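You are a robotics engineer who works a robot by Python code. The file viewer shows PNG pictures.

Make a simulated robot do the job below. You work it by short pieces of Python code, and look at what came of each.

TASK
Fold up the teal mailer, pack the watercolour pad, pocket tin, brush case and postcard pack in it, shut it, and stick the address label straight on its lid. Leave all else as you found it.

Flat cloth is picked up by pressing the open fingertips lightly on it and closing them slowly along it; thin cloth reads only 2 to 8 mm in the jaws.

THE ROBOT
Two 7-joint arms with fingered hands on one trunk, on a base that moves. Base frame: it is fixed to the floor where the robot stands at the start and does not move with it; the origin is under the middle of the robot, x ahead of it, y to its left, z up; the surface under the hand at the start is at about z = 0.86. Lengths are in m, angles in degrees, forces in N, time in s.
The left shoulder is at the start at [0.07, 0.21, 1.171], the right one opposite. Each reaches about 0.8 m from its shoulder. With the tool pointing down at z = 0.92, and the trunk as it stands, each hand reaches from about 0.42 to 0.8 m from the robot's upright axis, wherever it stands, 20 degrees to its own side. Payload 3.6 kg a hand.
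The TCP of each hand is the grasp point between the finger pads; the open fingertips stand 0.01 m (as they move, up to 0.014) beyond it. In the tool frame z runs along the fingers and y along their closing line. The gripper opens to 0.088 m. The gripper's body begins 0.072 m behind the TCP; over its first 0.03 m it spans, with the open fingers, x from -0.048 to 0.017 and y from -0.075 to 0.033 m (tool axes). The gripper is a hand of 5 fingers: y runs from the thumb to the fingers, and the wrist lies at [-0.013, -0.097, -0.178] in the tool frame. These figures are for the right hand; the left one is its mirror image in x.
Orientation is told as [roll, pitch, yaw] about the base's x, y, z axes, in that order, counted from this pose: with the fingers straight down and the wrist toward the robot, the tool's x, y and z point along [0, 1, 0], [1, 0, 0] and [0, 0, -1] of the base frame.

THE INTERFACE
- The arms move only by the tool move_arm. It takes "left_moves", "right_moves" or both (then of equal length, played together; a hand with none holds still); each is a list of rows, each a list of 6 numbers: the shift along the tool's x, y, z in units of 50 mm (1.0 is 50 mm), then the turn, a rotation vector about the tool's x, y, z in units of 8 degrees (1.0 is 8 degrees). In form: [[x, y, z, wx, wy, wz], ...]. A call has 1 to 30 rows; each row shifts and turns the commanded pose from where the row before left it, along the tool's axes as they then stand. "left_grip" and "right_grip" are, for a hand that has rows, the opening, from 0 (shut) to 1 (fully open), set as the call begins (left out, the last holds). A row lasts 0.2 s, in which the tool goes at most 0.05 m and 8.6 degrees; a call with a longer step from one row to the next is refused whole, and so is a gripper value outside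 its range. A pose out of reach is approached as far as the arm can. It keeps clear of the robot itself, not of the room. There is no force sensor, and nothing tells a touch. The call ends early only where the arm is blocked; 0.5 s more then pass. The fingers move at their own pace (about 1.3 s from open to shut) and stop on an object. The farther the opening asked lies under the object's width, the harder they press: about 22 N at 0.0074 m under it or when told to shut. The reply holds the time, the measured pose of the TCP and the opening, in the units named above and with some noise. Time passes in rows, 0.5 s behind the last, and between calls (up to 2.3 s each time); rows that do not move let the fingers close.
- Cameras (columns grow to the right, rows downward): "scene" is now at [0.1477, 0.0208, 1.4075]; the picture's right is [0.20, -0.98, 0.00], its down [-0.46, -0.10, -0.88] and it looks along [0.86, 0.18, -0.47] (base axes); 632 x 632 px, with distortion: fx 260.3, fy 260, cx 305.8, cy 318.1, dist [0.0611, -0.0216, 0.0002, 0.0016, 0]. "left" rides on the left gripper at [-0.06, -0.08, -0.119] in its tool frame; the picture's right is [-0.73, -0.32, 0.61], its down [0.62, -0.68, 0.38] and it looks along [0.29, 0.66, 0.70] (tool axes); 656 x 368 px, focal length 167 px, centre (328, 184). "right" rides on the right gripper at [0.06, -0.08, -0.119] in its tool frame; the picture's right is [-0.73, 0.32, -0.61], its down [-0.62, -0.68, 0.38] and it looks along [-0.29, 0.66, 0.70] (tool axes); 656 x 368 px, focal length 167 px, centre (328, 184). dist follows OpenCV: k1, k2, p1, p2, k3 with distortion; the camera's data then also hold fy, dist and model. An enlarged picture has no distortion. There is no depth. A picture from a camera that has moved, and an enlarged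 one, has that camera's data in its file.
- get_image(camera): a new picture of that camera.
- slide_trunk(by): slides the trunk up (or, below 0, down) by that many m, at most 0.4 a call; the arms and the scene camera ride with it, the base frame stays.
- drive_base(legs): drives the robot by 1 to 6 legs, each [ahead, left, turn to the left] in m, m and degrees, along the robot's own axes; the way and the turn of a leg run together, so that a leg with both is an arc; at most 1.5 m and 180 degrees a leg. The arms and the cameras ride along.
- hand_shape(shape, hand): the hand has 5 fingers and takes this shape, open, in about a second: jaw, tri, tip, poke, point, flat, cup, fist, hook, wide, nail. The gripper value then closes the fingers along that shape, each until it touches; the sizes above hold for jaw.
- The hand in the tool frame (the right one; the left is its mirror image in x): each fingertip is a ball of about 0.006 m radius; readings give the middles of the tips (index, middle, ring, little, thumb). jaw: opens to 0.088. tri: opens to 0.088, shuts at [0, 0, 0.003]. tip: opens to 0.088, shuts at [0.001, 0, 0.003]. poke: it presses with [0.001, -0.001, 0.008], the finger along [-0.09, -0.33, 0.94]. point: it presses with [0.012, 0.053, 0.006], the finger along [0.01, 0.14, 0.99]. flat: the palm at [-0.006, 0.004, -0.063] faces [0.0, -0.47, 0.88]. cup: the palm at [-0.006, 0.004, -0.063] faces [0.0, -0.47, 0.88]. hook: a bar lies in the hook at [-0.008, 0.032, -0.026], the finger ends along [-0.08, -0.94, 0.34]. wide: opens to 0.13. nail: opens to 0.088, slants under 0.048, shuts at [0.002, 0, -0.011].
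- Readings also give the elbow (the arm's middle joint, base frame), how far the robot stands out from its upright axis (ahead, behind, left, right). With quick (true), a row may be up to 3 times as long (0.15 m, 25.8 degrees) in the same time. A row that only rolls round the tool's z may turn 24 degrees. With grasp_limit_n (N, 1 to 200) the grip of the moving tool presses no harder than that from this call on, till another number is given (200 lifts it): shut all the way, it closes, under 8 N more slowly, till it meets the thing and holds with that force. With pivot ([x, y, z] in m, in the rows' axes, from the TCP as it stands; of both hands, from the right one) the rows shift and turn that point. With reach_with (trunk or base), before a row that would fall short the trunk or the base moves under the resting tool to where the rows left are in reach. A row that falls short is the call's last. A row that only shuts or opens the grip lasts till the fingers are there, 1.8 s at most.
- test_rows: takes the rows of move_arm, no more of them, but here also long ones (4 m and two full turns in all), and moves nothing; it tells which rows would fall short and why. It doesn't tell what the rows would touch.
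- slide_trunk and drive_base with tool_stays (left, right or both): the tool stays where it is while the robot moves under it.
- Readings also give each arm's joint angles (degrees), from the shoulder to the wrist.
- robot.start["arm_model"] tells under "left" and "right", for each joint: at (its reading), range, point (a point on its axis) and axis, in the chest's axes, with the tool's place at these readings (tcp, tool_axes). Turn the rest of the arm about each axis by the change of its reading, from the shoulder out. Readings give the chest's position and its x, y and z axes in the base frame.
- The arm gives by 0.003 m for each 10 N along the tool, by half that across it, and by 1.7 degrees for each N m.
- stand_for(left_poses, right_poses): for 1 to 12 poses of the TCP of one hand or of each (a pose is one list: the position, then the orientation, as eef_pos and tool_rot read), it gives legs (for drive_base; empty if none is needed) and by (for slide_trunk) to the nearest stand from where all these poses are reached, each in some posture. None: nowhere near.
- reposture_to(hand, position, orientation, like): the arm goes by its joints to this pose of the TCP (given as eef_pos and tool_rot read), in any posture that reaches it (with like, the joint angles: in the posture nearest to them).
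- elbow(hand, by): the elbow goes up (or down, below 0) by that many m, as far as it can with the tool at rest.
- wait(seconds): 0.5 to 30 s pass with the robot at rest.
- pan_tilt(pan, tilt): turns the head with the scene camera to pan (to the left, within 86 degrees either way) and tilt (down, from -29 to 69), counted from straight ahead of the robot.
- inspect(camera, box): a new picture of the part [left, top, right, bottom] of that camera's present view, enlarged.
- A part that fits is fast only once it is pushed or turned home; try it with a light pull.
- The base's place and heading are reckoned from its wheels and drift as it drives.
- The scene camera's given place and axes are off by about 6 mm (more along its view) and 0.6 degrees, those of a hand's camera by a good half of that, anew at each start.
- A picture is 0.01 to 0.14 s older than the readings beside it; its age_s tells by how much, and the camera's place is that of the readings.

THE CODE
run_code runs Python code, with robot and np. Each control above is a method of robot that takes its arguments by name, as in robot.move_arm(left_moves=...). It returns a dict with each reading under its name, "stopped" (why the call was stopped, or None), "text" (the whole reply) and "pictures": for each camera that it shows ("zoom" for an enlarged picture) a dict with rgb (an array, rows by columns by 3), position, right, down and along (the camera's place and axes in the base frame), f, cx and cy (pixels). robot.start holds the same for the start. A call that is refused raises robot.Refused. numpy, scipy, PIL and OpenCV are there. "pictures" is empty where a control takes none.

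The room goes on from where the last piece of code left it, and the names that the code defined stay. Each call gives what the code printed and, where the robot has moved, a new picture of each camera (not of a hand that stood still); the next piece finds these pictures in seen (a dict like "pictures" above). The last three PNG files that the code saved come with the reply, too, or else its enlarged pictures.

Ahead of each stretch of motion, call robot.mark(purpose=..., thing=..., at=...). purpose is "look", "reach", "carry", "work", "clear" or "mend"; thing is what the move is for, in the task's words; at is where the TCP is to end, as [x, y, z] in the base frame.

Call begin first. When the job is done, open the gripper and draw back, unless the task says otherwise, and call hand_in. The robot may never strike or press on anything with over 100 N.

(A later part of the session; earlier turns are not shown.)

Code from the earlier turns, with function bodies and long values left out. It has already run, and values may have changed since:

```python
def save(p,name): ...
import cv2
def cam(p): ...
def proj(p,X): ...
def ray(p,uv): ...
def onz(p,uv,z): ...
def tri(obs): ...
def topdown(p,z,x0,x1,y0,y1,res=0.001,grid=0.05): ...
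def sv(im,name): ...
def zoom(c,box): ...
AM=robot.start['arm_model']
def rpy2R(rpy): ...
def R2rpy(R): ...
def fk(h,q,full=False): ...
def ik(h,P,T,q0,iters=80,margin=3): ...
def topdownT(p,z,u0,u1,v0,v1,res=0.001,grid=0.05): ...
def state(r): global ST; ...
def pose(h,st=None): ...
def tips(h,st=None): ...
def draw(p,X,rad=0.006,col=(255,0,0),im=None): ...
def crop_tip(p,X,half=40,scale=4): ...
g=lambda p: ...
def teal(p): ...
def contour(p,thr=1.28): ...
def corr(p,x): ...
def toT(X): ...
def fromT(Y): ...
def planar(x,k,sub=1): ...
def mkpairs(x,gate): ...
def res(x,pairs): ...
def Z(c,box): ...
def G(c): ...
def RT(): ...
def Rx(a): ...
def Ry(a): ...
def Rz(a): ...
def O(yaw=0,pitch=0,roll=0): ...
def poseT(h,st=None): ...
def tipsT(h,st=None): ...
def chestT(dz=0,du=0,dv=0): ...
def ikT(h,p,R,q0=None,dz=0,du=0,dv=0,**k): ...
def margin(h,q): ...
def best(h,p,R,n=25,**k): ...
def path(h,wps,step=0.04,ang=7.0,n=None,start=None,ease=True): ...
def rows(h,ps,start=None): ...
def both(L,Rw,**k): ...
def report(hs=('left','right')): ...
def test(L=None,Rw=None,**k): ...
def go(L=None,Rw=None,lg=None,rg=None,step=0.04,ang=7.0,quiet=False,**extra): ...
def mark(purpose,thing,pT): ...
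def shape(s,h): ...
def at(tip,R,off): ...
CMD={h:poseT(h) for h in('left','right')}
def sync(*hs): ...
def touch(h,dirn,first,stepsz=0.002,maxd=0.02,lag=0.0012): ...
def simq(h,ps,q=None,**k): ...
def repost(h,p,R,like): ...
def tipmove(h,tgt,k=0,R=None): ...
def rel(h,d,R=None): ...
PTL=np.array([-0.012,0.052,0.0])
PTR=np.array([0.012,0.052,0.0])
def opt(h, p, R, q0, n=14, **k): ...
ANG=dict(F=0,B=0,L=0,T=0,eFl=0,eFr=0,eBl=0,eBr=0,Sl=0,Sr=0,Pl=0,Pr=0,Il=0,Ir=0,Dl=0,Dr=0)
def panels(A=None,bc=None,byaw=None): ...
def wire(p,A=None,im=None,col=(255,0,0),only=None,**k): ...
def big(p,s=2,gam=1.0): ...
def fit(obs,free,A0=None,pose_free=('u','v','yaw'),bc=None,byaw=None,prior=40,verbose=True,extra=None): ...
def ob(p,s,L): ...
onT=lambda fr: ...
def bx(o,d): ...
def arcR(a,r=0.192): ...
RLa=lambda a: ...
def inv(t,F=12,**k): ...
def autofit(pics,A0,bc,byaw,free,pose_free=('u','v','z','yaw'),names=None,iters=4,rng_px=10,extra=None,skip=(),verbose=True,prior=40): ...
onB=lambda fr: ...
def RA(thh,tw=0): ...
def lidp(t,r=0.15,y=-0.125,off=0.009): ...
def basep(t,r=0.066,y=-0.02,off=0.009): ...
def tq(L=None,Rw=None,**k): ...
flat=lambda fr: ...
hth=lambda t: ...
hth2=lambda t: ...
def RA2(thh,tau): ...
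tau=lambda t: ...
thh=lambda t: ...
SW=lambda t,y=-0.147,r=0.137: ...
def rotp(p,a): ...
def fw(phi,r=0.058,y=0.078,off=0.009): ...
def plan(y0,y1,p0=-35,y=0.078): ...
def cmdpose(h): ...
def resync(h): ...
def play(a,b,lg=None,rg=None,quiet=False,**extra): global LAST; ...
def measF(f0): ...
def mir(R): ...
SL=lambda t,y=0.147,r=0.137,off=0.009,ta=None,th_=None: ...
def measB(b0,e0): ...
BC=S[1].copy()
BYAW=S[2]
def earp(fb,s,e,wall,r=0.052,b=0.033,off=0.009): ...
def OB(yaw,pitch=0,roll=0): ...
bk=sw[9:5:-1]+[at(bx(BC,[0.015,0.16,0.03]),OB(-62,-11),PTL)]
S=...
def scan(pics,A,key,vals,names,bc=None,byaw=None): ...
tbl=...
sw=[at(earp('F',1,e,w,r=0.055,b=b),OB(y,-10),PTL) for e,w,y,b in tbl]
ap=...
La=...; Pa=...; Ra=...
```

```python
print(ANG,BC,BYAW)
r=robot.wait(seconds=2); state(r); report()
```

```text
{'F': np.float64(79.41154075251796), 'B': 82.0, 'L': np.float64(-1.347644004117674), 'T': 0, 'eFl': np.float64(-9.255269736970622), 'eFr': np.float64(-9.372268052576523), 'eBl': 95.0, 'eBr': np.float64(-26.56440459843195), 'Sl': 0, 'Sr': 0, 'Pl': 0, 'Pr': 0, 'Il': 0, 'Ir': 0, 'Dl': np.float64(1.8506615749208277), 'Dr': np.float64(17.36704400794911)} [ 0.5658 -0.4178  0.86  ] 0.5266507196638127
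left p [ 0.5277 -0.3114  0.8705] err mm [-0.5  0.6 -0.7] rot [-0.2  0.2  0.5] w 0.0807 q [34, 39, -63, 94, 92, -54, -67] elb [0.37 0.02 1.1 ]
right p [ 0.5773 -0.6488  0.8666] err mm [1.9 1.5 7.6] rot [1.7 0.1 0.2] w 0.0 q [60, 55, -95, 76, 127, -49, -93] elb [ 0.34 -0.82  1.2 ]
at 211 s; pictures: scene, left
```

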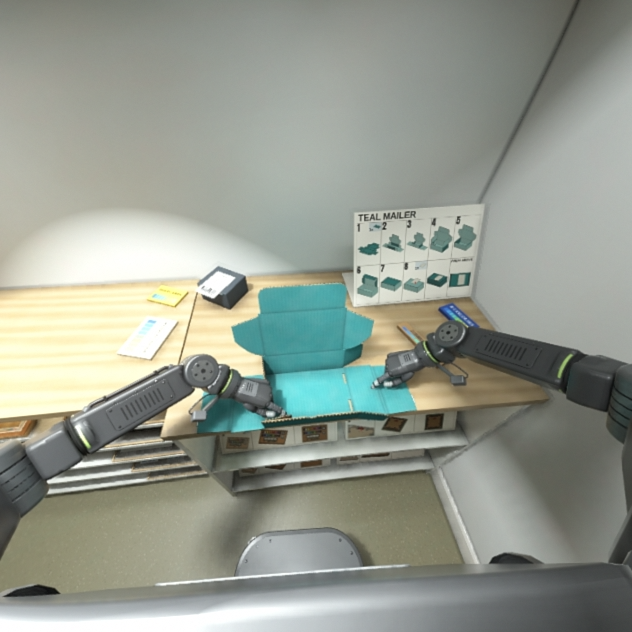

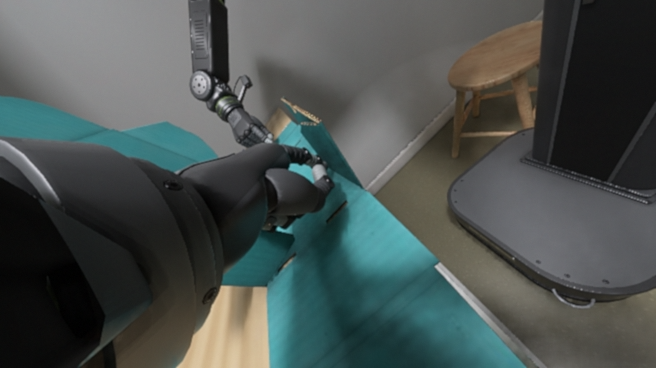

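```python
R1=OB(-85,-8); R2=OB(-50,4); R3=OB(-40,8)
w=[s[:2] for s in sw[8:4:-1]]+[at(bx(BC,[-0.015,0.15,0.022]),R1,PTL),at(bx(BC,[0.05,0.205,0.025]),R2,PTL),at(bx(BC,[0.084,0.225,0.018]),R3,PTL)]
print([ (np.round(x[0],3)) for x in w])
print(tq(L=w))
```

```text
[array([ 0.537, -0.307,  0.874]), array([ 0.548, -0.294,  0.876]), array([ 0.557, -0.272,  0.876]), array([ 0.557, -0.247,  0.873]), array([ 0.556, -0.216,  0.875]), array([ 0.589, -0.165,  0.889]), array([ 0.616, -0.15 ,  0.885])]
  T 11 every row is in reach
True
at 211 s; pictures: scene
```

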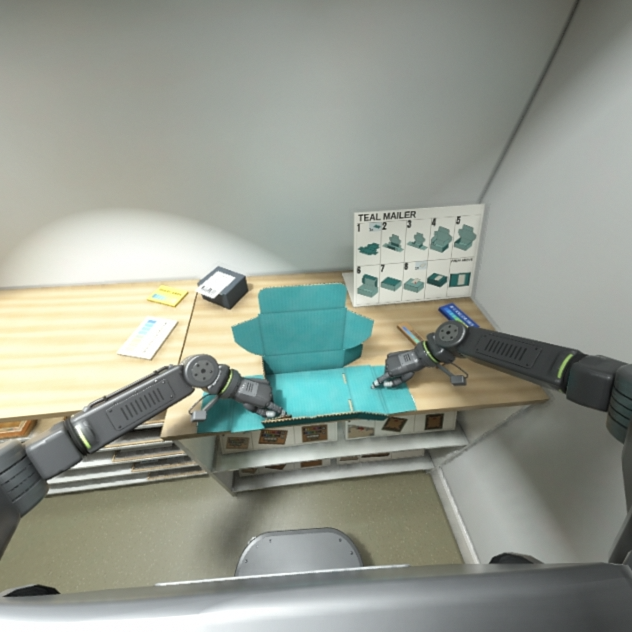

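```python
mark('reach','teal mailer left side panel',w[-1][0])
go(L=w,step=0.035)
ps=G('scene'); pl=G('left')
ANG['eFl']=scan([ps,pl],ANG,'eFl',np.arange(50,130,1.),['eFl']); print(ANG['eFl'])
zz=Z('scene',[180,270,440,460]); sv(wire(zz),'a.png'); save(zz,'b.png'); sv(wire(pl),'c.png')
```

```text
NOTE ["left joints allow a turn about the tool's z of: [100.0, -50.0]"]
left p [ 0.6124 -0.1497  0.884 ] err mm [-3.2  0.3 -1.2] rot [-0.1  0.2  0.4] w 0.0807 q [33, 54, -56, 100, 56, -51, 4] elb [0.34 0.08 1.14]
89.0
at 214 s; pictures: scene, left, a.png, b.png, c.png
```

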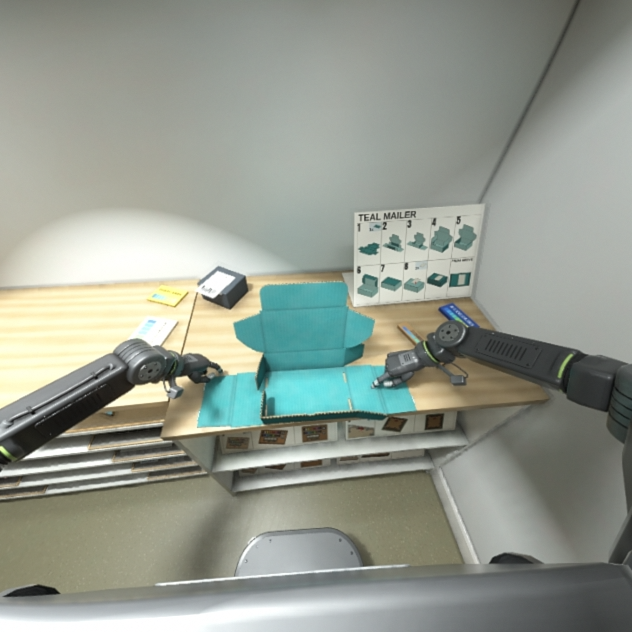

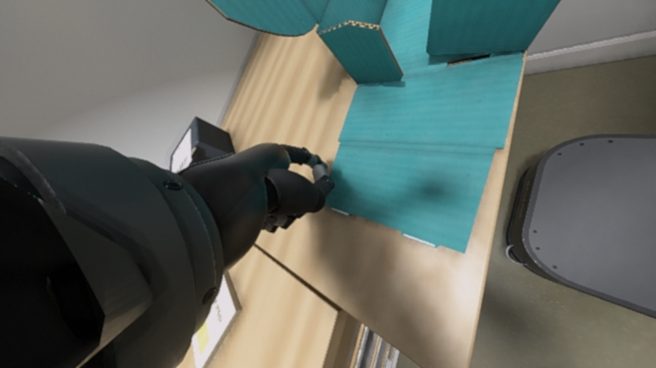

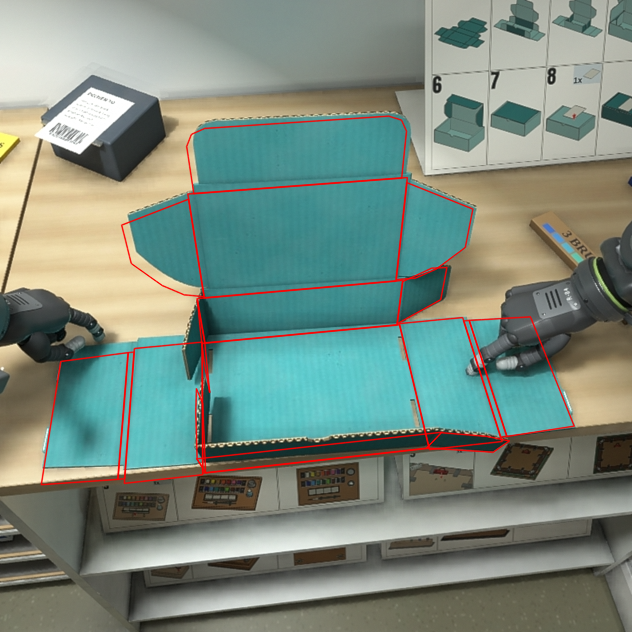

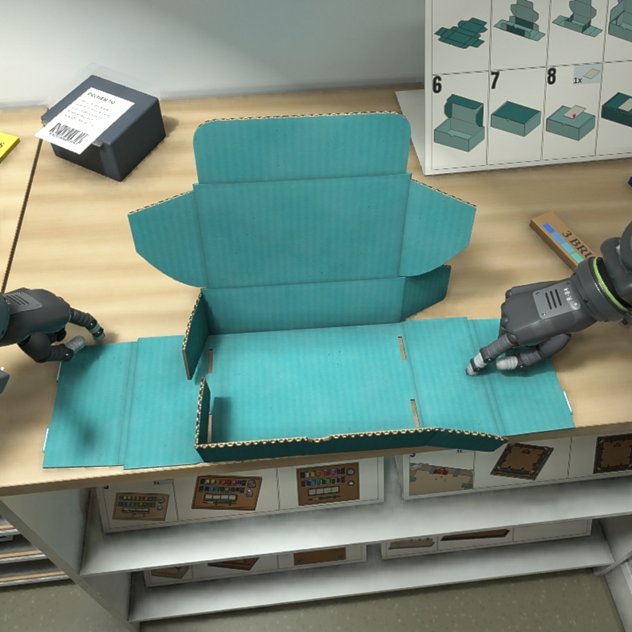

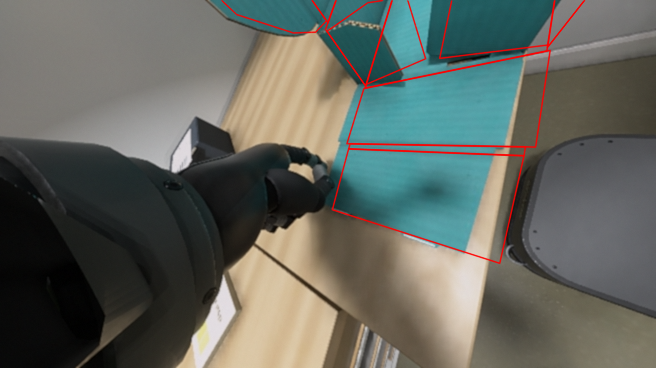

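```python
A0={**ANG,'eBl':72,'eFl':90}
res=autofit([zz,pl],A0,BC+[0.005,-0.002,0],BYAW-2,['F','B','eBl','eFl','Dl','Dr','eBr','eFr','L'],pose_free=('u','v','yaw'))
print(res)
```

```text
{'F': 77.4, 'B': 81.0, 'eBl': 74.3, 'eFl': 92.2, 'Dl': 1.9, 'Dr': 17.8, 'eBr': -26.5, 'eFr': -9.3, 'L': 0.5} [ 0.5731 -0.4187  0.86  ] -1.51 n 357 med 0.43
({'F': np.float64(77.40850455192133), 'B': np.float64(81.01673143247496), 'L': np.float64(0.5144055312943652), 'T': 0, 'eFl': np.float64(92.22615593101699), 'eFr': np.float64(-9.290565321779649), 'eBl': np.float64(74.26882670076711), 'eBr': np.float64(-26.501861534389153), 'Sl': 0, 'Sr': 0, 'Pl': 0, 'Pr': 0, 'Il': 0, 'Ir': 0, 'Dl': np.float64(1.8623643621764916), 'Dr': np.float64(17.817651709246086)}, array([ 0.5731, -0.4187,  0.86  ]), np.float64(-1.5133388850729594))
at 214 s; pictures: none, as the robot has not moved
```

```python
A,b,y=res; ANG.update(A); BC=b; BYAW=y
R3=CMD['left'][1]
t0=bx(BC,[0.080,0.225,0]); t0[2]=0.872
t1=t0.copy(); t1[2]=0.8635
t2=np.array([0.610,t1[1]-0.004,0.8635])
w=[at(t0,R3,PTL),at(t1,R3,PTL)+(0.008,),at(t2,R3,PTL)+(0.009,)]
mark('work','teal mailer: slide its left side over the table edge',w[-1][0])
if tq(L=w): go(L=w,step=0.012)
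print(tipsT('left')[0])
zz=Z('scene',[180,270,440,460]); pl=G('left')
res=autofit([zz,pl],ANG,BC+[-0.018,0,0],4.0,['F','B','eBl','eFl'],pose_free=('u','v','yaw'))
sv(wire(zz,res[0],bc=res[1],byaw=res[2]),'a.png')
```

```text
T 8 every row is in reach
NOTE ["left joints allow a turn about the tool's z of: [130.0, -50.0]"]
left p [ 0.5773 -0.1575  0.8716] err mm [-0.6  0.4  0.9] rot [-0.4 -0.5  0.6] w 0.0001 q [28, 57, -58, 106, 49, -48, 11] elb [0.32 0.09 1.14]
[ 0.6107 -0.2     0.8649]
{'F': 77.5, 'B': 80.8, 'eBl': 73.4, 'eFl': 91.9} [ 0.5545 -0.4212  0.86  ] 3.97 n 324 med 0.57
at 216 s; pictures: scene, left, a.png
```

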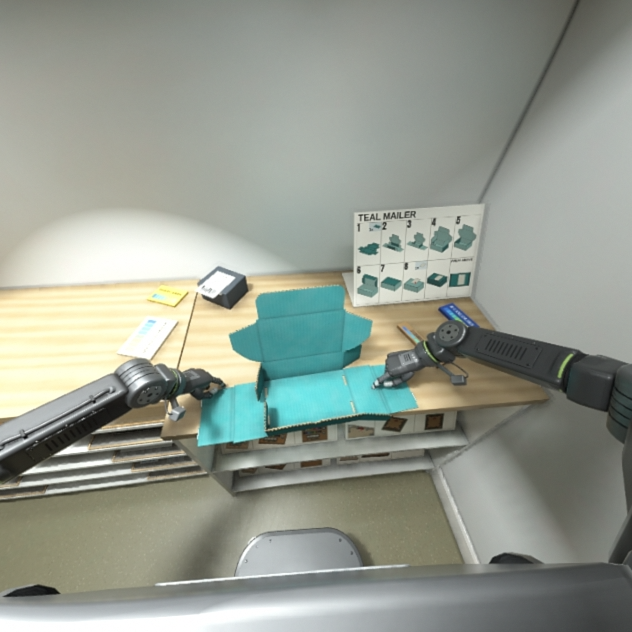

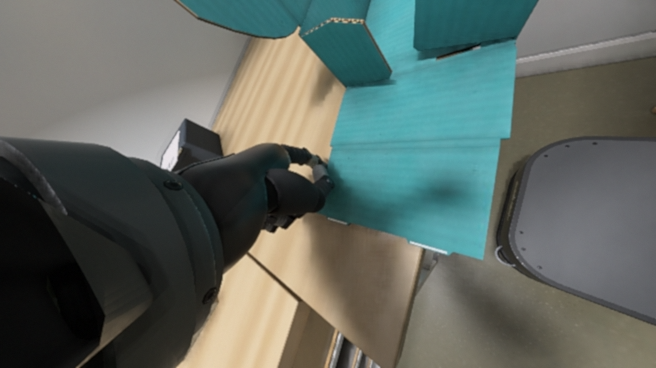

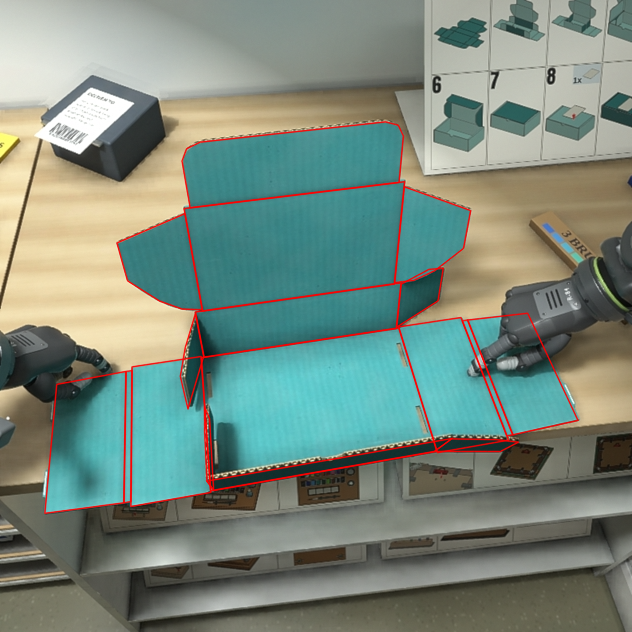

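```python
A,b,y=res; ANG.update(A); BC=b; BYAW=y
Rr=O(85,0)
h0=tipsT('right')[0]; print(h0)
hold=bx(BC,[-0.012,-0.02,0]); 
wr=[at([h0[0],h0[1]+0.003,0.879],Rr,PTR)+(0.02,),at([hold[0],hold[1]-0.012,0.879],Rr,PTR),at([hold[0],hold[1],0.870],Rr,PTR)+(0.02,),at([hold[0],hold[1],0.8595],Rr,PTR)+(0.008,)]
tab=[(55,81,-75,-11,.015),(73,81,-72,-11,.016),(92,81,-65,-11,.018),(112,80,-55,-9,.02),(130,79,-46,-8,.021)]
es=[at(earp('B',1,e,wl,0.055,bb),OB(yw,pt),PTL) for e,wl,yw,pt,bb in tab]
for p,R in es: print((Rz(-BYAW)@(p+R@PTL-BC)).round(3))
t=tipsT('left')[0]
wl=[at(t+[0.002,0,0.012],CMD['left'][1],PTL)+(0.015,),es[0]]
print(tq(L=wl,Rw=wr), tq(L=wl+es[1:]))
print(np.array(ST['left_fingertips']))
```

```text
[ 0.5704 -0.5973  0.8678]
[0.035 0.149 0.021]
[0.025 0.135 0.024]
[0.02  0.118 0.026]
[0.022 0.098 0.029]
[0.029 0.082 0.03 ]
  T 8 every row is in reach
  T 12 every row is in reach
True True
[[-0.012   0.0531 -0.0001]
 [ 0.0082 -0.0062 -0.0475]
 [ 0.0218 -0.0078 -0.0524]
 [ 0.0307 -0.009  -0.0559]
 [-0.0148  0.0264 -0.0221]]
at 216 s; pictures: scene
```

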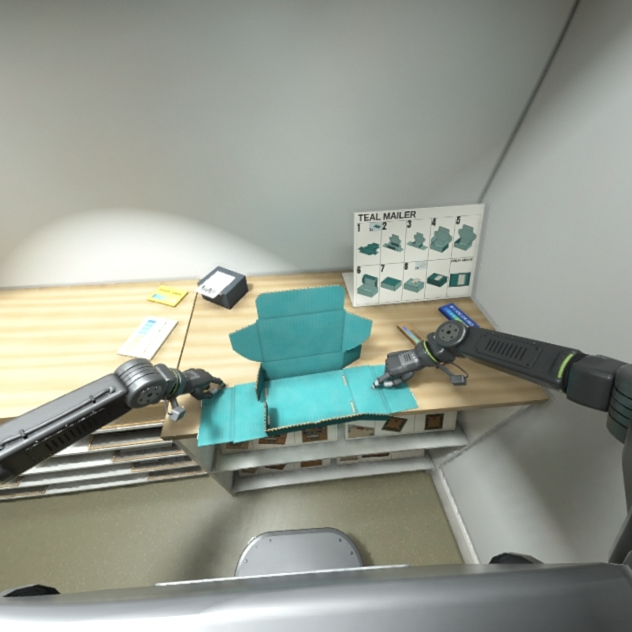

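```python
tab=[(55,81,-72,-11,.015),(73,81,-72,-11,.016),(92,81,-68,-11,.018),(112,80,-63,-10,.02),(130,79,-58,-9,.021)]
es=[at(earp('B',1,e,wl_,0.055,bb),OB(yw,pt),PTL) for e,wl_,yw,pt,bb in tab]
wl=[wl[0],es[0]]
mark('mend','teal mailer back left ear',es[-1][0])
if go(L=wl,Rw=wr,step=0.035):
    print(tipsT('right')[0])
    go(L=es[1:]+[es[-1]],step=0.018)
    zz=Z('scene',[180,270,440,460]); sv(wire(zz,{'eBl':130,'B':79}),'a.png')
```

```text
NOTE ["left joints allow a turn about the tool's z of: [170.0, -10.0]", "right joints allow a turn about the tool's z of: [10.0, -150.0]"]
left p [ 0.5693 -0.219   0.8699] err mm [-1.8 -1.1 -1.2] rot [-0.2 -0.1  0.4] w 0.0001 q [29, 55, -62, 100, 89, -30, -47] elb [0.32 0.08 1.13]
right p [ 0.5526 -0.4924  0.8649] err mm [1.2 2.5 5.4] rot [ 1.6 -0.   0.1] w 0.0 q [65, 45, -105, 93, 107, -32, -60] elb [ 0.39 -0.78  1.19]
[ 0.5456 -0.4376  0.8676]
NOTE ["left joints allow a turn about the tool's z of: [210.0, -90.0]"]
left p [ 0.5569 -0.2886  0.8798] err mm [-0.5  0.1 -1.8] rot [0.2 0.3 0.4] w 0.0001 q [21, 45, -56, 110, 40, -39, 3] elb [0.31 0.04 1.09]
at 222 s; pictures: scene, right, left, a.png
```

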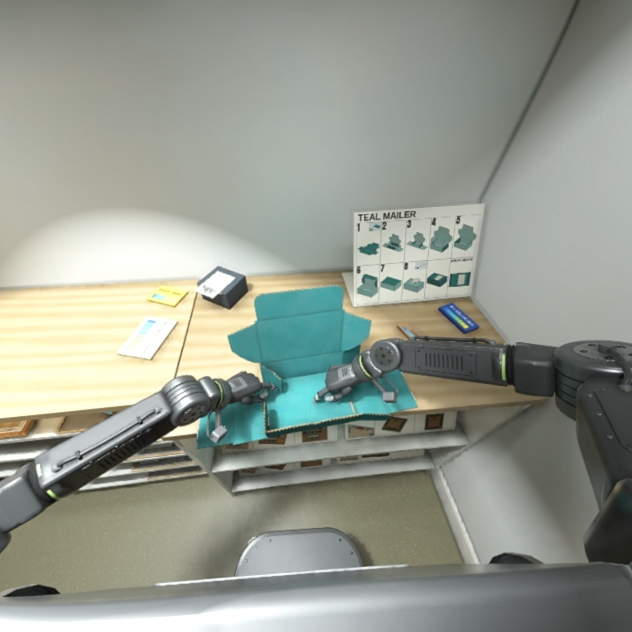

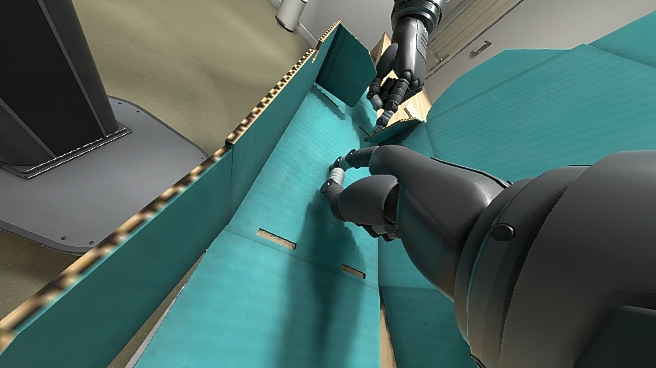

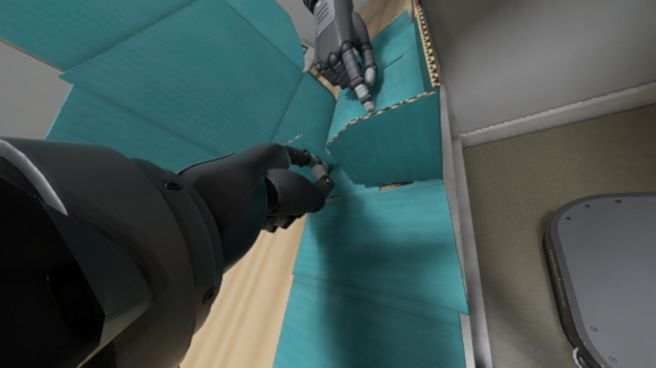

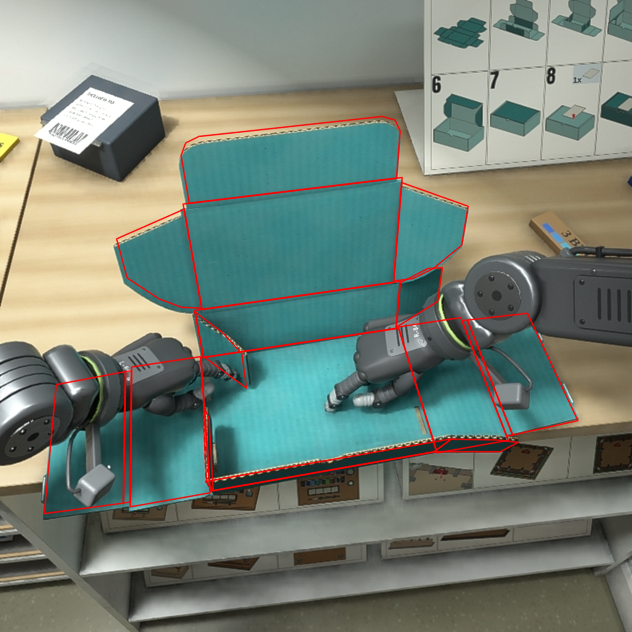

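```python
def jawtip(h,g,k='mid'):
    s=1 if h=='left' else -1
    yy=0.006+0.044*g
    return {'idx':np.array([-0.005*s,yy,0.0025]),'mid':np.array([0.009*s,yy,0.003]),'th':np.array([0,-yy,0.002])}[k]
def sidep(s,S,r,x,off=0.008):
    a=np.radians(S); return bx(BC,[x,s*(0.1135+r*np.cos(a)+off*np.sin(a)),r*np.sin(a)-off*np.cos(a)])
def innp(s,phi,d,x,off=0.007,y0=0.107,z0=0.0755):
    a=np.radians(phi); return bx(BC,[x,s*(y0-d*np.cos(a)-off*np.sin(a)),z0-d*np.sin(a)+off*np.cos(a)])
gA=0.63; IX=jawtip('left',gA,'idx')
A0p=at(bx(BC,[-0.090,0.225,-0.011]),OB(-12,-58),IX)
ret=es[3::-1][:3]+[at(bx(BC,[0.022,0.155,0.026]),OB(-68,-11),PTL),at(bx(BC,[-0.03,0.205,0.038]),OB(-45,-22),PTL),at(bx(BC,[-0.105,0.222,0.03]),OB(-22,-44),PTL),A0p]
lift=[at(bx(BC,[-0.055,0.225,-0.011]),OB(-12,-58),IX),
      at(sidep(1,8,0.112,-0.052),OB(-12,-58),IX),
      at(sidep(1,25,0.112,-0.046),OB(-22,-53),IX),
      at(sidep(1,45,0.112,-0.036),OB(-42,-45),IX),
      at(sidep(1,65,0.112,-0.024),OB(-65,-37),IX),
      at(sidep(1,85,0.112,-0.015),OB(-85,-32),IX)]
over=[at(innp(1,ph,d,-0.013),OB(-90,pt),IX) for ph,d,pt in [(-65,0.042,-32),(-40,0.045,-32),(-20,0.045,-31),(0,0.045,-29)]]
ps=path('left',ret+lift+over)
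q=simq('left',ps)
print(tq(L=ret), tq(L=ret+lift+over))
for p,R in ret+lift+over: print((Rz(-BYAW)@(p+R@IX-BC)).round(3),(Rz(-BYAW)@(p+R@jawtip('left',gA,'th')-BC)).round(3))
```

```text
0 [ 24  49 -58 109  49 -35  -5] 0.0 [0.32 0.06 1.1 ]
3 [ 24  63 -65 109  71 -17 -24] 0.0 [0.29 0.1  1.16]
6 [-27  56 -22 120  22 -10  12] 0.0 [0.16 0.1  1.13]
9 [-47  29  -8 116   8  10   5] 0.0 [ 0.03 -0.    1.09]
12 [-43  10  -7  97   6  38  -2] 0.0 [ 0.02 -0.09  1.06]
15 [-38  12  -7 100   6  31   0] 0.0 [ 0.04 -0.08  1.05]
18 [-35  37 -14 114   8  15  13] 0.0 [0.09 0.03 1.08]
21 [-13  62 -34 116   9  12  27] 0.0 [0.2  0.11 1.14]
24 [ 39  68 -81 111 -10  20  58] 0.0 [0.31 0.11 1.19]
27 [ 58  52 -96 102 -24  24  75] 0.0 [0.39 0.06 1.19]
28 [ 59  50 -99 100 -26  22  77] 0.0 [0.4  0.05 1.18]
  T 15 every row is in reach
  T 29 every row is in reach
True True
[0.02  0.117 0.024] [-0.006  0.179  0.012]
[0.02  0.136 0.02 ] [-0.     0.2    0.008]
[0.026 0.154 0.018] [0.011 0.219 0.005]
[0.022 0.174 0.02 ] [0.002 0.237 0.008]
[-0.036  0.221  0.029] [-0.077  0.269  0.004]
[-0.113  0.233  0.016] [-0.156  0.256 -0.031]
[-0.09   0.225 -0.011] [-0.124  0.237 -0.068]
[-0.055  0.225 -0.011] [-0.089  0.237 -0.068]
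[-0.052  0.226  0.008] [-0.086  0.238 -0.049]
[-0.046  0.218  0.04 ] [-0.082  0.238 -0.013]
[-0.036  0.198  0.074] [-0.068  0.234  0.026]
[-0.024  0.168  0.098] [-0.042  0.219  0.058]
[-0.015  0.131  0.111] [-0.015  0.189  0.076]
[-0.013  0.096  0.117] [-0.008  0.153  0.081]
[-0.013  0.077  0.11 ] [-0.008  0.134  0.074]
[-0.013  0.067  0.097] [-0.008  0.125  0.063]
[-0.013  0.062  0.082] [-0.008  0.121  0.05 ]
at 222 s; pictures: scene
```

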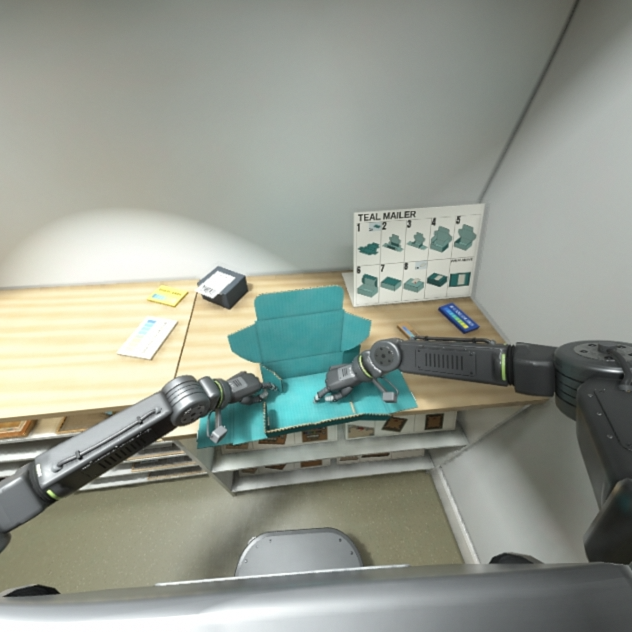

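```python
print(AM['left']['range'])
A0p=at(bx(BC,[-0.092,0.225,-0.012]),OB(-14,-66),IX)
ret[-1]=A0p; ret[-2]=at(bx(BC,[-0.108,0.222,0.03]),OB(-24,-48),PTL)
ret2=[r_+(0.025,) for r_ in ret[:3]]+ret[3:]
lift=[at(bx(BC,[-0.053,0.225,-0.011]),OB(-14,-68),IX),
      at(sidep(1,8,0.112,-0.048),OB(-16,-68),IX),
      at(sidep(1,25,0.112,-0.042),OB(-26,-63),IX),
      at(sidep(1,45,0.112,-0.034),OB(-45,-53),IX),
      at(sidep(1,65,0.112,-0.024),OB(-66,-41),IX),
      at(sidep(1,85,0.112,-0.015),OB(-85,-33),IX)]
for p,R in lift: print((Rz(-BYAW)@(p+R@jawtip('left',gA,'th')-BC)).round(3),(p+R@jawtip('left',gA,'th')).round(3),(p+R@[0.023,0.034,0]).round(3))
if tq(L=ret2+lift):
    mark('reach','teal mailer left side wall',A0p[0])
    if go(L=ret2):
        shape('jaw','left')
        print(np.array(ST['left_fingertips']))
        zz=Z('scene',[180,270,440,460]); pl=G('left'); pr=G('right')
        res=autofit([zz,pr],{**ANG,'eBl':90},BC,BYAW,['F','B','eBl','eFl'],pose_free=('u','v','yaw'))
        sv(wire(zz,res[0],bc=res[1],byaw=res[2]),'a.png')
```

```text
[[-66.0, 170.0], [-23.0, 147.0], [-147.0, 147.0], [2.0, 144.0], [-164.0, 164.0], [-81.0, 81.0], [-172.0, 172.0]]
[-0.077  0.236 -0.073] [ 0.462 -0.191  0.787] [ 0.489 -0.172  0.85 ]
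[-0.071  0.237 -0.055] [ 0.467 -0.189  0.805] [ 0.495 -0.172  0.869]
[-0.068  0.236 -0.02 ] [ 0.471 -0.19   0.84 ] [ 0.506 -0.18   0.901]
[-0.059  0.231  0.02 ] [ 0.479 -0.195  0.88 ] [ 0.524 -0.203  0.935]
[-0.04   0.217  0.054] [ 0.499 -0.208  0.914] [ 0.543 -0.241  0.96 ]
[-0.015  0.188  0.075] [ 0.527 -0.234  0.935] [ 0.558 -0.286  0.973]
  T 28 every row is in reach
NOTE ["left joints allow a turn about the tool's z of: [200.0, -60.0]"]
left p [ 0.4299 -0.1974  0.8176] err mm [-2.4 -2.  -0.6] rot [ 0.  -0.   0.3] w 0.0807 q [-34, 9, -11, 78, 9, 60, -5] elb [ 0.06 -0.11  1.03]
left jaw [[-0.0053, 0.0486, 0.0019], [0.0091, 0.0423, 0.0043], [0.0229, 0.042, 0.0022], [0.0366, 0.0367, -0.0115], [-0.0006, -0.0464, 0.0032]] 0.0796
[[-0.0053  0.0486  0.0019]
 [ 0.0091  0.0423  0.0043]
 [ 0.0229  0.042   0.0022]
 [ 0.0366  0.0367 -0.0115]
 [-0.0006 -0.0464  0.0032]]
{'F': 77.5, 'B': 81.2, 'eBl': 93.7, 'eFl': 91.8} [ 0.5527 -0.4205  0.86  ] 4.79 n 348 med 0.64
at 228 s; pictures: scene, right, left, a.png
```

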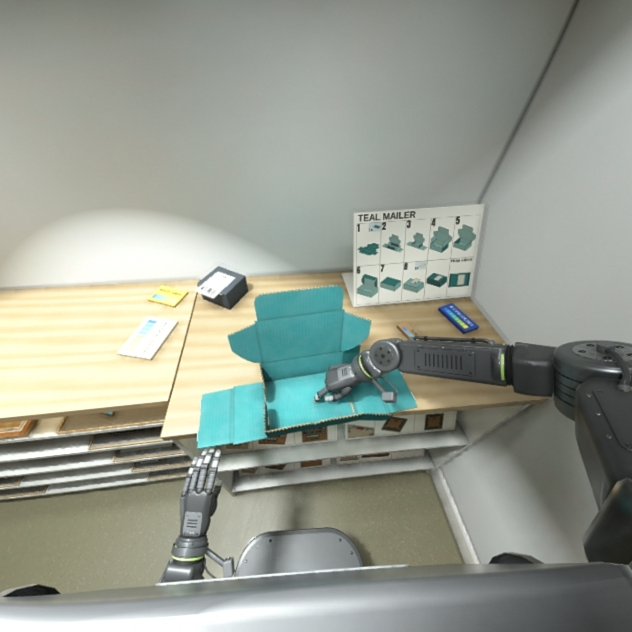

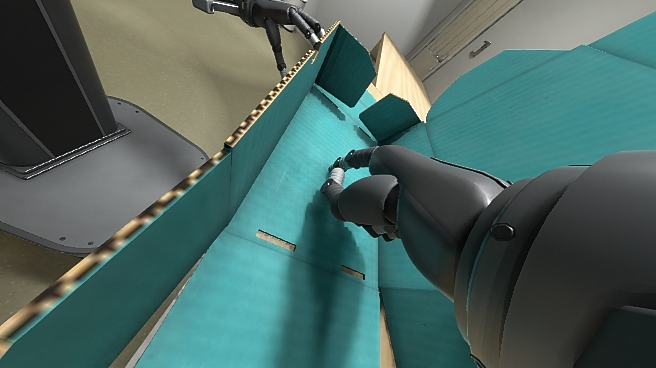

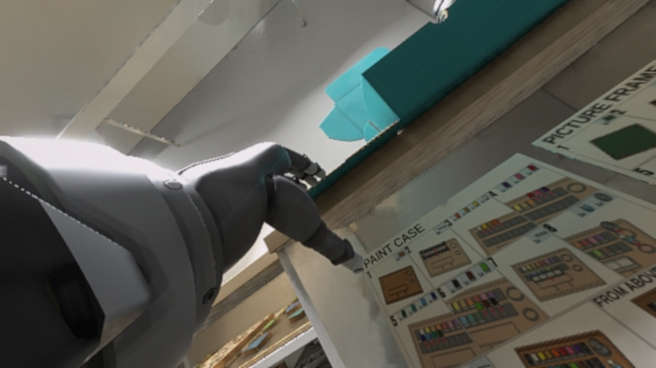

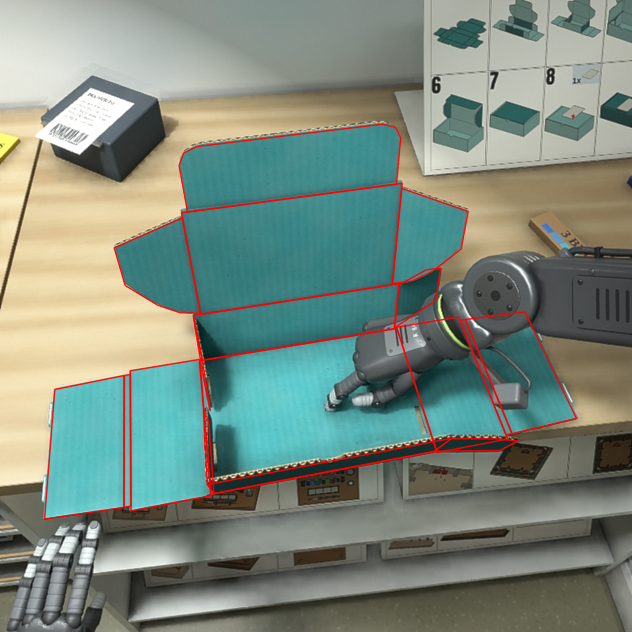

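```python
A,b,y=res; ANG.update(A); BC=b; BYAW=y
lift=[at(bx(BC,[-0.083,0.225,-0.014]),OB(-14,-67),IX)+(0.004,),
      at(bx(BC,[-0.052,0.225,-0.012]),OB(-14,-68),IX)+(0.015,),
      at(sidep(1,8,0.112,-0.047),OB(-16,-68),IX)+(0.015,),
      at(sidep(1,25,0.112,-0.041),OB(-26,-63),IX),
      at(sidep(1,45,0.112,-0.034),OB(-45,-53),IX),
      at(sidep(1,65,0.112,-0.024),OB(-66,-41),IX),
      at(sidep(1,85,0.112,-0.015),OB(-85,-33),IX)]
wr=[rel('right',[0,0,-0.002])]
if tq(L=lift,Rw=wr,step=0.022):
    mark('work','teal mailer left side wall',lift[-1][0])
    go(L=lift,Rw=wr,lg=gA,step=0.022)
    print(np.array(ST['left_fingertips']))
    print((tipsT('left')-BC)@Rz(BYAW))
    zz=Z('scene',[180,270,440,460]); pr=G('right'); pl=G('left')
    sv(wire(zz,{'Sl':80,'Pl':10,'Il':10}),'a.png'); sv(wire(pr,{'Sl':80,'Pl':10,'Il':10}),'b.png')
```

```text
T 17 every row is in reach
NOTE ["left joints allow a turn about the tool's z of: [240.0, -120.0]", "right joints allow a turn about the tool's z of: [10.0, -150.0]"]
left p [ 0.5243 -0.259   0.9521] err mm [-2.5  1.9 -2.5] rot [-0.1  0.1  0.2] w 0.0553 q [45, 64, -84, 108, -24, 26, 71] elb [0.33 0.11 1.19]
right p [ 0.5536 -0.4919  0.8652] err mm [2.2 2.9 7.7] rot [ 1.7 -0.3 -0.5] w 0.0 q [65, 45, -105, 93, 106, -31, -59] elb [ 0.39 -0.78  1.19]
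[[-0.0051  0.0342  0.0032]
 [ 0.0087  0.0327  0.0031]
 [ 0.0234  0.0356 -0.0007]
 [ 0.0346  0.0336 -0.0101]
 [-0.0002 -0.0351  0.0031]]
[[-0.0172  0.1326  0.1081]
 [-0.0036  0.1352  0.1073]
 [ 0.0111  0.1361  0.1121]
 [ 0.0216  0.1439  0.1189]
 [-0.0176  0.1909  0.0703]]
at 232 s; pictures: scene, right, left, a.png, b.png
```

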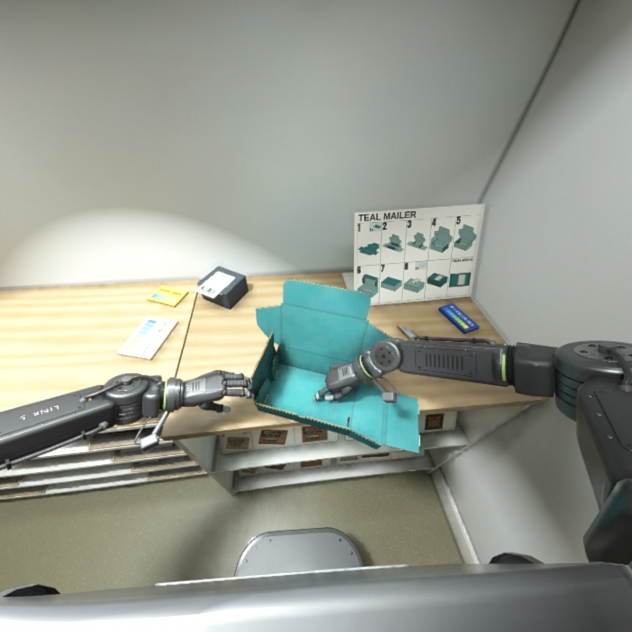

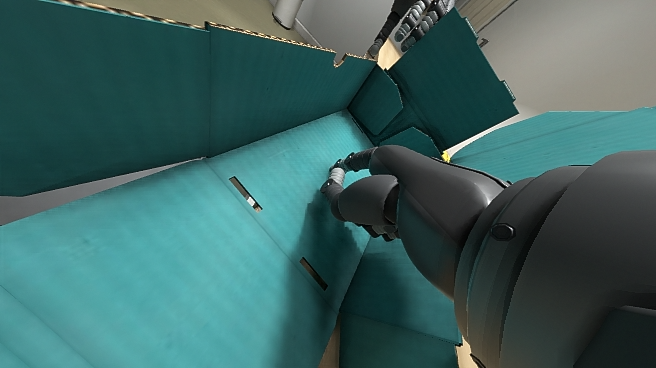

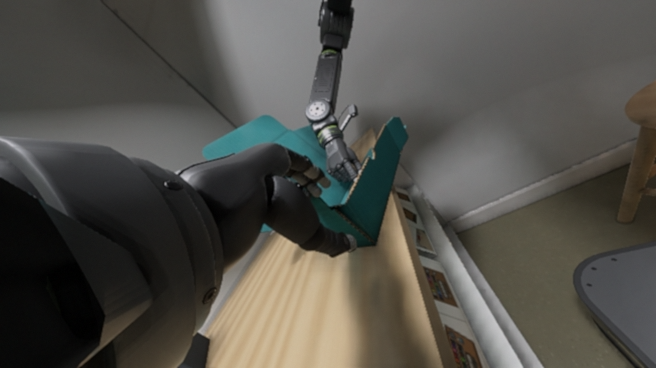

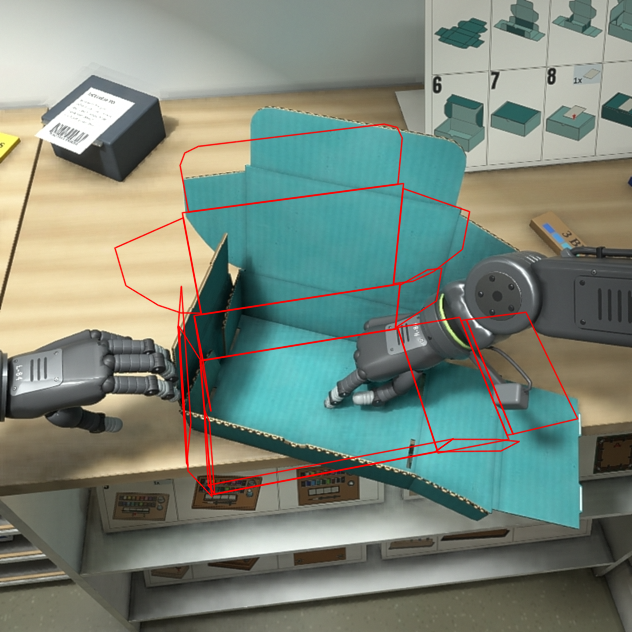

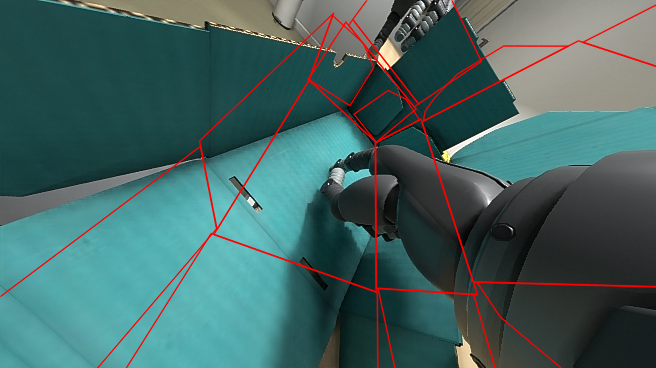

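```python
hp=tipsT('right')[0]; hl=(hp-BC)@Rz(BYAW); print(hl)
best_=None
for y0 in (-16,-19,-22):
    b0=hp-Rz(y0)@hl; b0[2]=0.86
    r_=autofit([zz,pr,pl],{**ANG,'Sl':72,'Pl':8,'Il':8},b0,y0,['F','B','Sl','Pl','Il'],pose_free=('u','v','yaw'),iters=5,rng_px=14)
res=r_
sv(wire(zz,res[0],bc=res[1],byaw=res[2]),'a.png'); sv(wire(pr,res[0],bc=res[1],byaw=res[2]),'b.png')
zl=Z('left',[250,100,430,280]); sv(wire(zl,res[0],bc=res[1],byaw=res[2]),'c.png')
print(((tipsT('left')-res[1])@Rz(res[2])).round(3))
```

```text
[-0.0058 -0.0174  0.0066]
{'F': 77.9, 'B': 81.0, 'Sl': 67.9, 'Pl': 42.2, 'Il': -12.3} [ 0.5643 -0.4269  0.86  ] -20.98 n 489 med 1.11
{'F': 77.8, 'B': 81.0, 'Sl': 67.7, 'Pl': 41.2, 'Il': 0.6} [ 0.5643 -0.4271  0.86  ] -21.04 n 505 med 0.97
{'F': 77.9, 'B': 81.0, 'Sl': 68.4, 'Pl': 40.5, 'Il': 0.6} [ 0.5646 -0.4265  0.86  ] -21.05 n 506 med 1.06
[[-0.086  0.113  0.108]
 [-0.075  0.121  0.107]
 [-0.063  0.129  0.112]
 [-0.056  0.14   0.119]
 [-0.112  0.165  0.07 ]]
at 232 s; pictures: a.png, b.png, c.png
```

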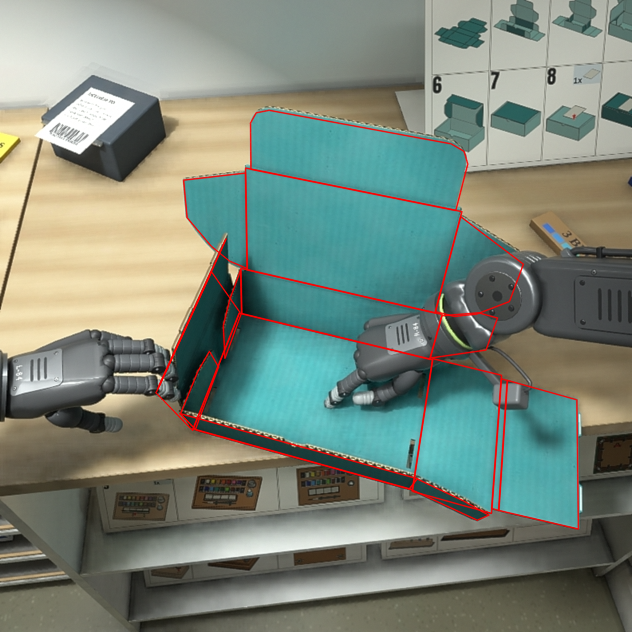

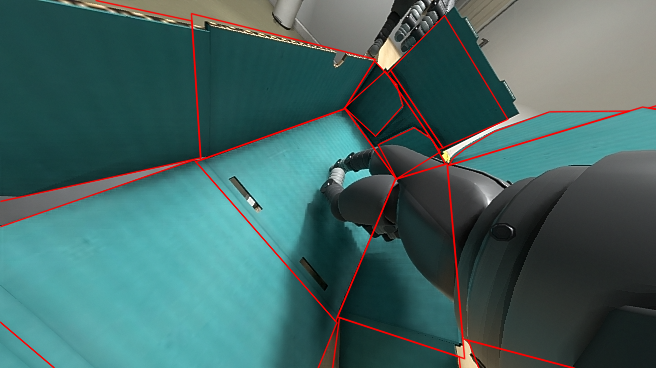

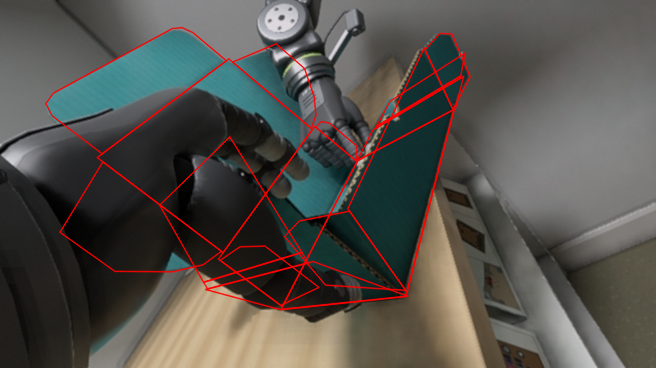

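```python
A,b,y=res; ANG.update(A); BC=b; BYAW=y
print((tipsT('right')[0]-BC)@Rz(BYAW))
def rollposes(s,h,x,yaw=90):
    out=[]
    for ph,d,pt,zt in [(0,0.045,None,0.05),(30,0.047,None,0.042),(60,0.05,None,0.032),(90,0.052,None,0.0235)]:
        f=(innp(s,ph,d,x)-BC)@Rz(BYAW); th=np.array([x,s*0.1212,zt]); dv=f-th; dist=np.hypot(dv[1],dv[2]); pt=-np.degrees(np.arctan2(dv[2],abs(dv[1])))
        g=(dist-0.012)/0.088; R=OB(-s*yaw,pt); out.append((bx(BC,(f+th)/2)-R@[0,0,0.003],R,g,pt))
    return out
rp=rollposes(1,'left',-0.012)
for p,R,g,pt in rp: print(p.round(3),round(g,2),round(pt))
back=[at(bx(BC,[-0.085,0.16,0.105]),OB(-72,-33),IX),at(bx(BC,[-0.06,0.205,0.085]),OB(-85,-33),IX),at(bx(BC,[-0.018,0.205,0.085]),OB(-90,-33),IX)]
push=[at(bx(BC,[-0.018,0.165,0.105]),OB(-90,-33),IX),at(bx(BC,[-0.018,0.128,0.115]),OB(-90,-33),IX)]+[at(innp(1,ph,d,-0.018),OB(-90,pt),IX) for ph,d,pt in [(-65,0.042,-32),(-40,0.045,-32),(-20,0.045,-31),(0,0.045,-29)]]
allp=back+push+[r_[:2] for r_ in rp]
q=simq('left',path('left',allp)); print(tq(L=allp))
```

```text
[-0.0108 -0.0169  0.0066]
[ 0.587 -0.335  0.929] 0.63 -29
[ 0.587 -0.336  0.913] 0.55 -15
[ 0.589 -0.33   0.897] 0.38 -5
[ 0.593 -0.319  0.886] 0.1 0
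0 [ 47  63 -84 103 -24  32  72] 0.0 [0.34 0.1  1.19]
3 [ 54  49 -85  68 -27  71  65] 0.0 [0.4  0.05 1.18]
4 [  72   43 -114   59   -9   71   54] 0.026 [0.44 0.03 1.22]
5 [  74   39 -114   55  -10   71   56] 0.037 [0.45 0.01 1.22]
6 [  72   34 -113   53   -8   77   57] 0.0 [ 0.46 -0.02  1.21]
9 [  73   30 -115   68  -10   58   61] 0.0 [ 0.47 -0.03  1.21]
12 [  83   25 -127   76  -20   42   74] 0.0 [ 0.49 -0.06  1.25]
14 [  87   21 -134   77  -24   36   80] 0.0 [ 0.5  -0.07  1.27]
  T 15 left hand would fall short: row 6 (row 6: joint 6 at its end (1 is at the shoulder); short by 0.017 m and 2.0 degrees; another posture of the arm reaches the last pose; with reach_with the robot looks for a place from which the rows are in reach)
False
at 232 s; pictures: scene
```

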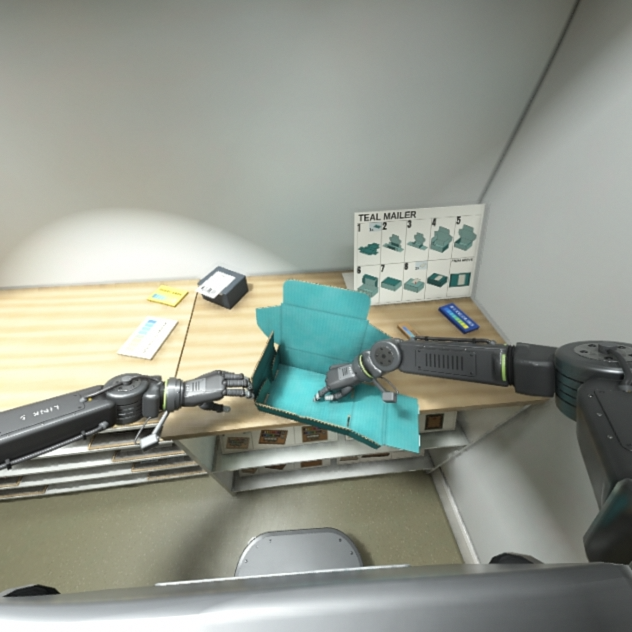

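```python
back=[at(bx(BC,[-0.088,0.155,0.106]),OB(-62,-33),IX),at(bx(BC,[-0.088,0.20,0.09]),OB(-62,-33),IX),at(bx(BC,[-0.086,0.232,0.072]),OB(-60,-33),IX)]
fwd=[at(bx(BC,[-0.022,0.232,0.072]),OB(-62,-33),IX)]
push=[at(bx(BC,[-0.02,0.20,0.09]),OB(-66,-33),IX),at(bx(BC,[-0.02,0.165,0.105]),OB(-72,-33),IX),at(bx(BC,[-0.02,0.128,0.113]),OB(-78,-33),IX)]+[at(innp(1,ph,d,-0.02),OB(yw,pt),IX) for ph,d,yw,pt in [(-65,0.042,-84,-32),(-40,0.045,-88,-32),(-20,0.045,-90,-31),(0,0.045,-90,-29)]]
print(tq(L=back+fwd+push+[r_[:2] for r_ in rp]))
mark('mend','teal mailer left side wall',back[-1][0])
go(L=back,step=0.025)
zz=Z('scene',[180,270,440,460]); pr=G('right'); pl=G('left')
res=autofit([zz,pr,pl],{**ANG,'Sl':40,'Pl':8,'Il':8},BC,BYAW,['Sl','Il'],pose_free=('u','v','yaw'),iters=5,rng_px=14)
sv(wire(zz,res[0],bc=res[1],byaw=res[2]),'a.png'); sv(wire(pl,res[0],bc=res[1],byaw=res[2]),'b.png')
print(((tipsT('left')-res[1])@Rz(res[2])).round(3))
```

```text
T 15 every row is in reach
True
NOTE ["left joints allow a turn about the tool's z of: [240.0, -210.0]"]
left p [ 0.5663 -0.1522  0.9138] err mm [-1.6 -3.2 -1.9] rot [-0.1  0.1  0.5] w 0.0557 q [41, 64, -79, 84, -17, 50, 61] elb [0.33 0.11 1.18]
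{'Sl': 40.7, 'Il': -8.7} [ 0.5642 -0.4253  0.86  ] -21.21 n 506 med 1.63
[[-0.086  0.227  0.07 ]
 [-0.074  0.235  0.069]
 [-0.062  0.242  0.073]
 [-0.055  0.253  0.081]
 [-0.111  0.279  0.032]]
at 234 s; pictures: scene, left, a.png, b.png
```

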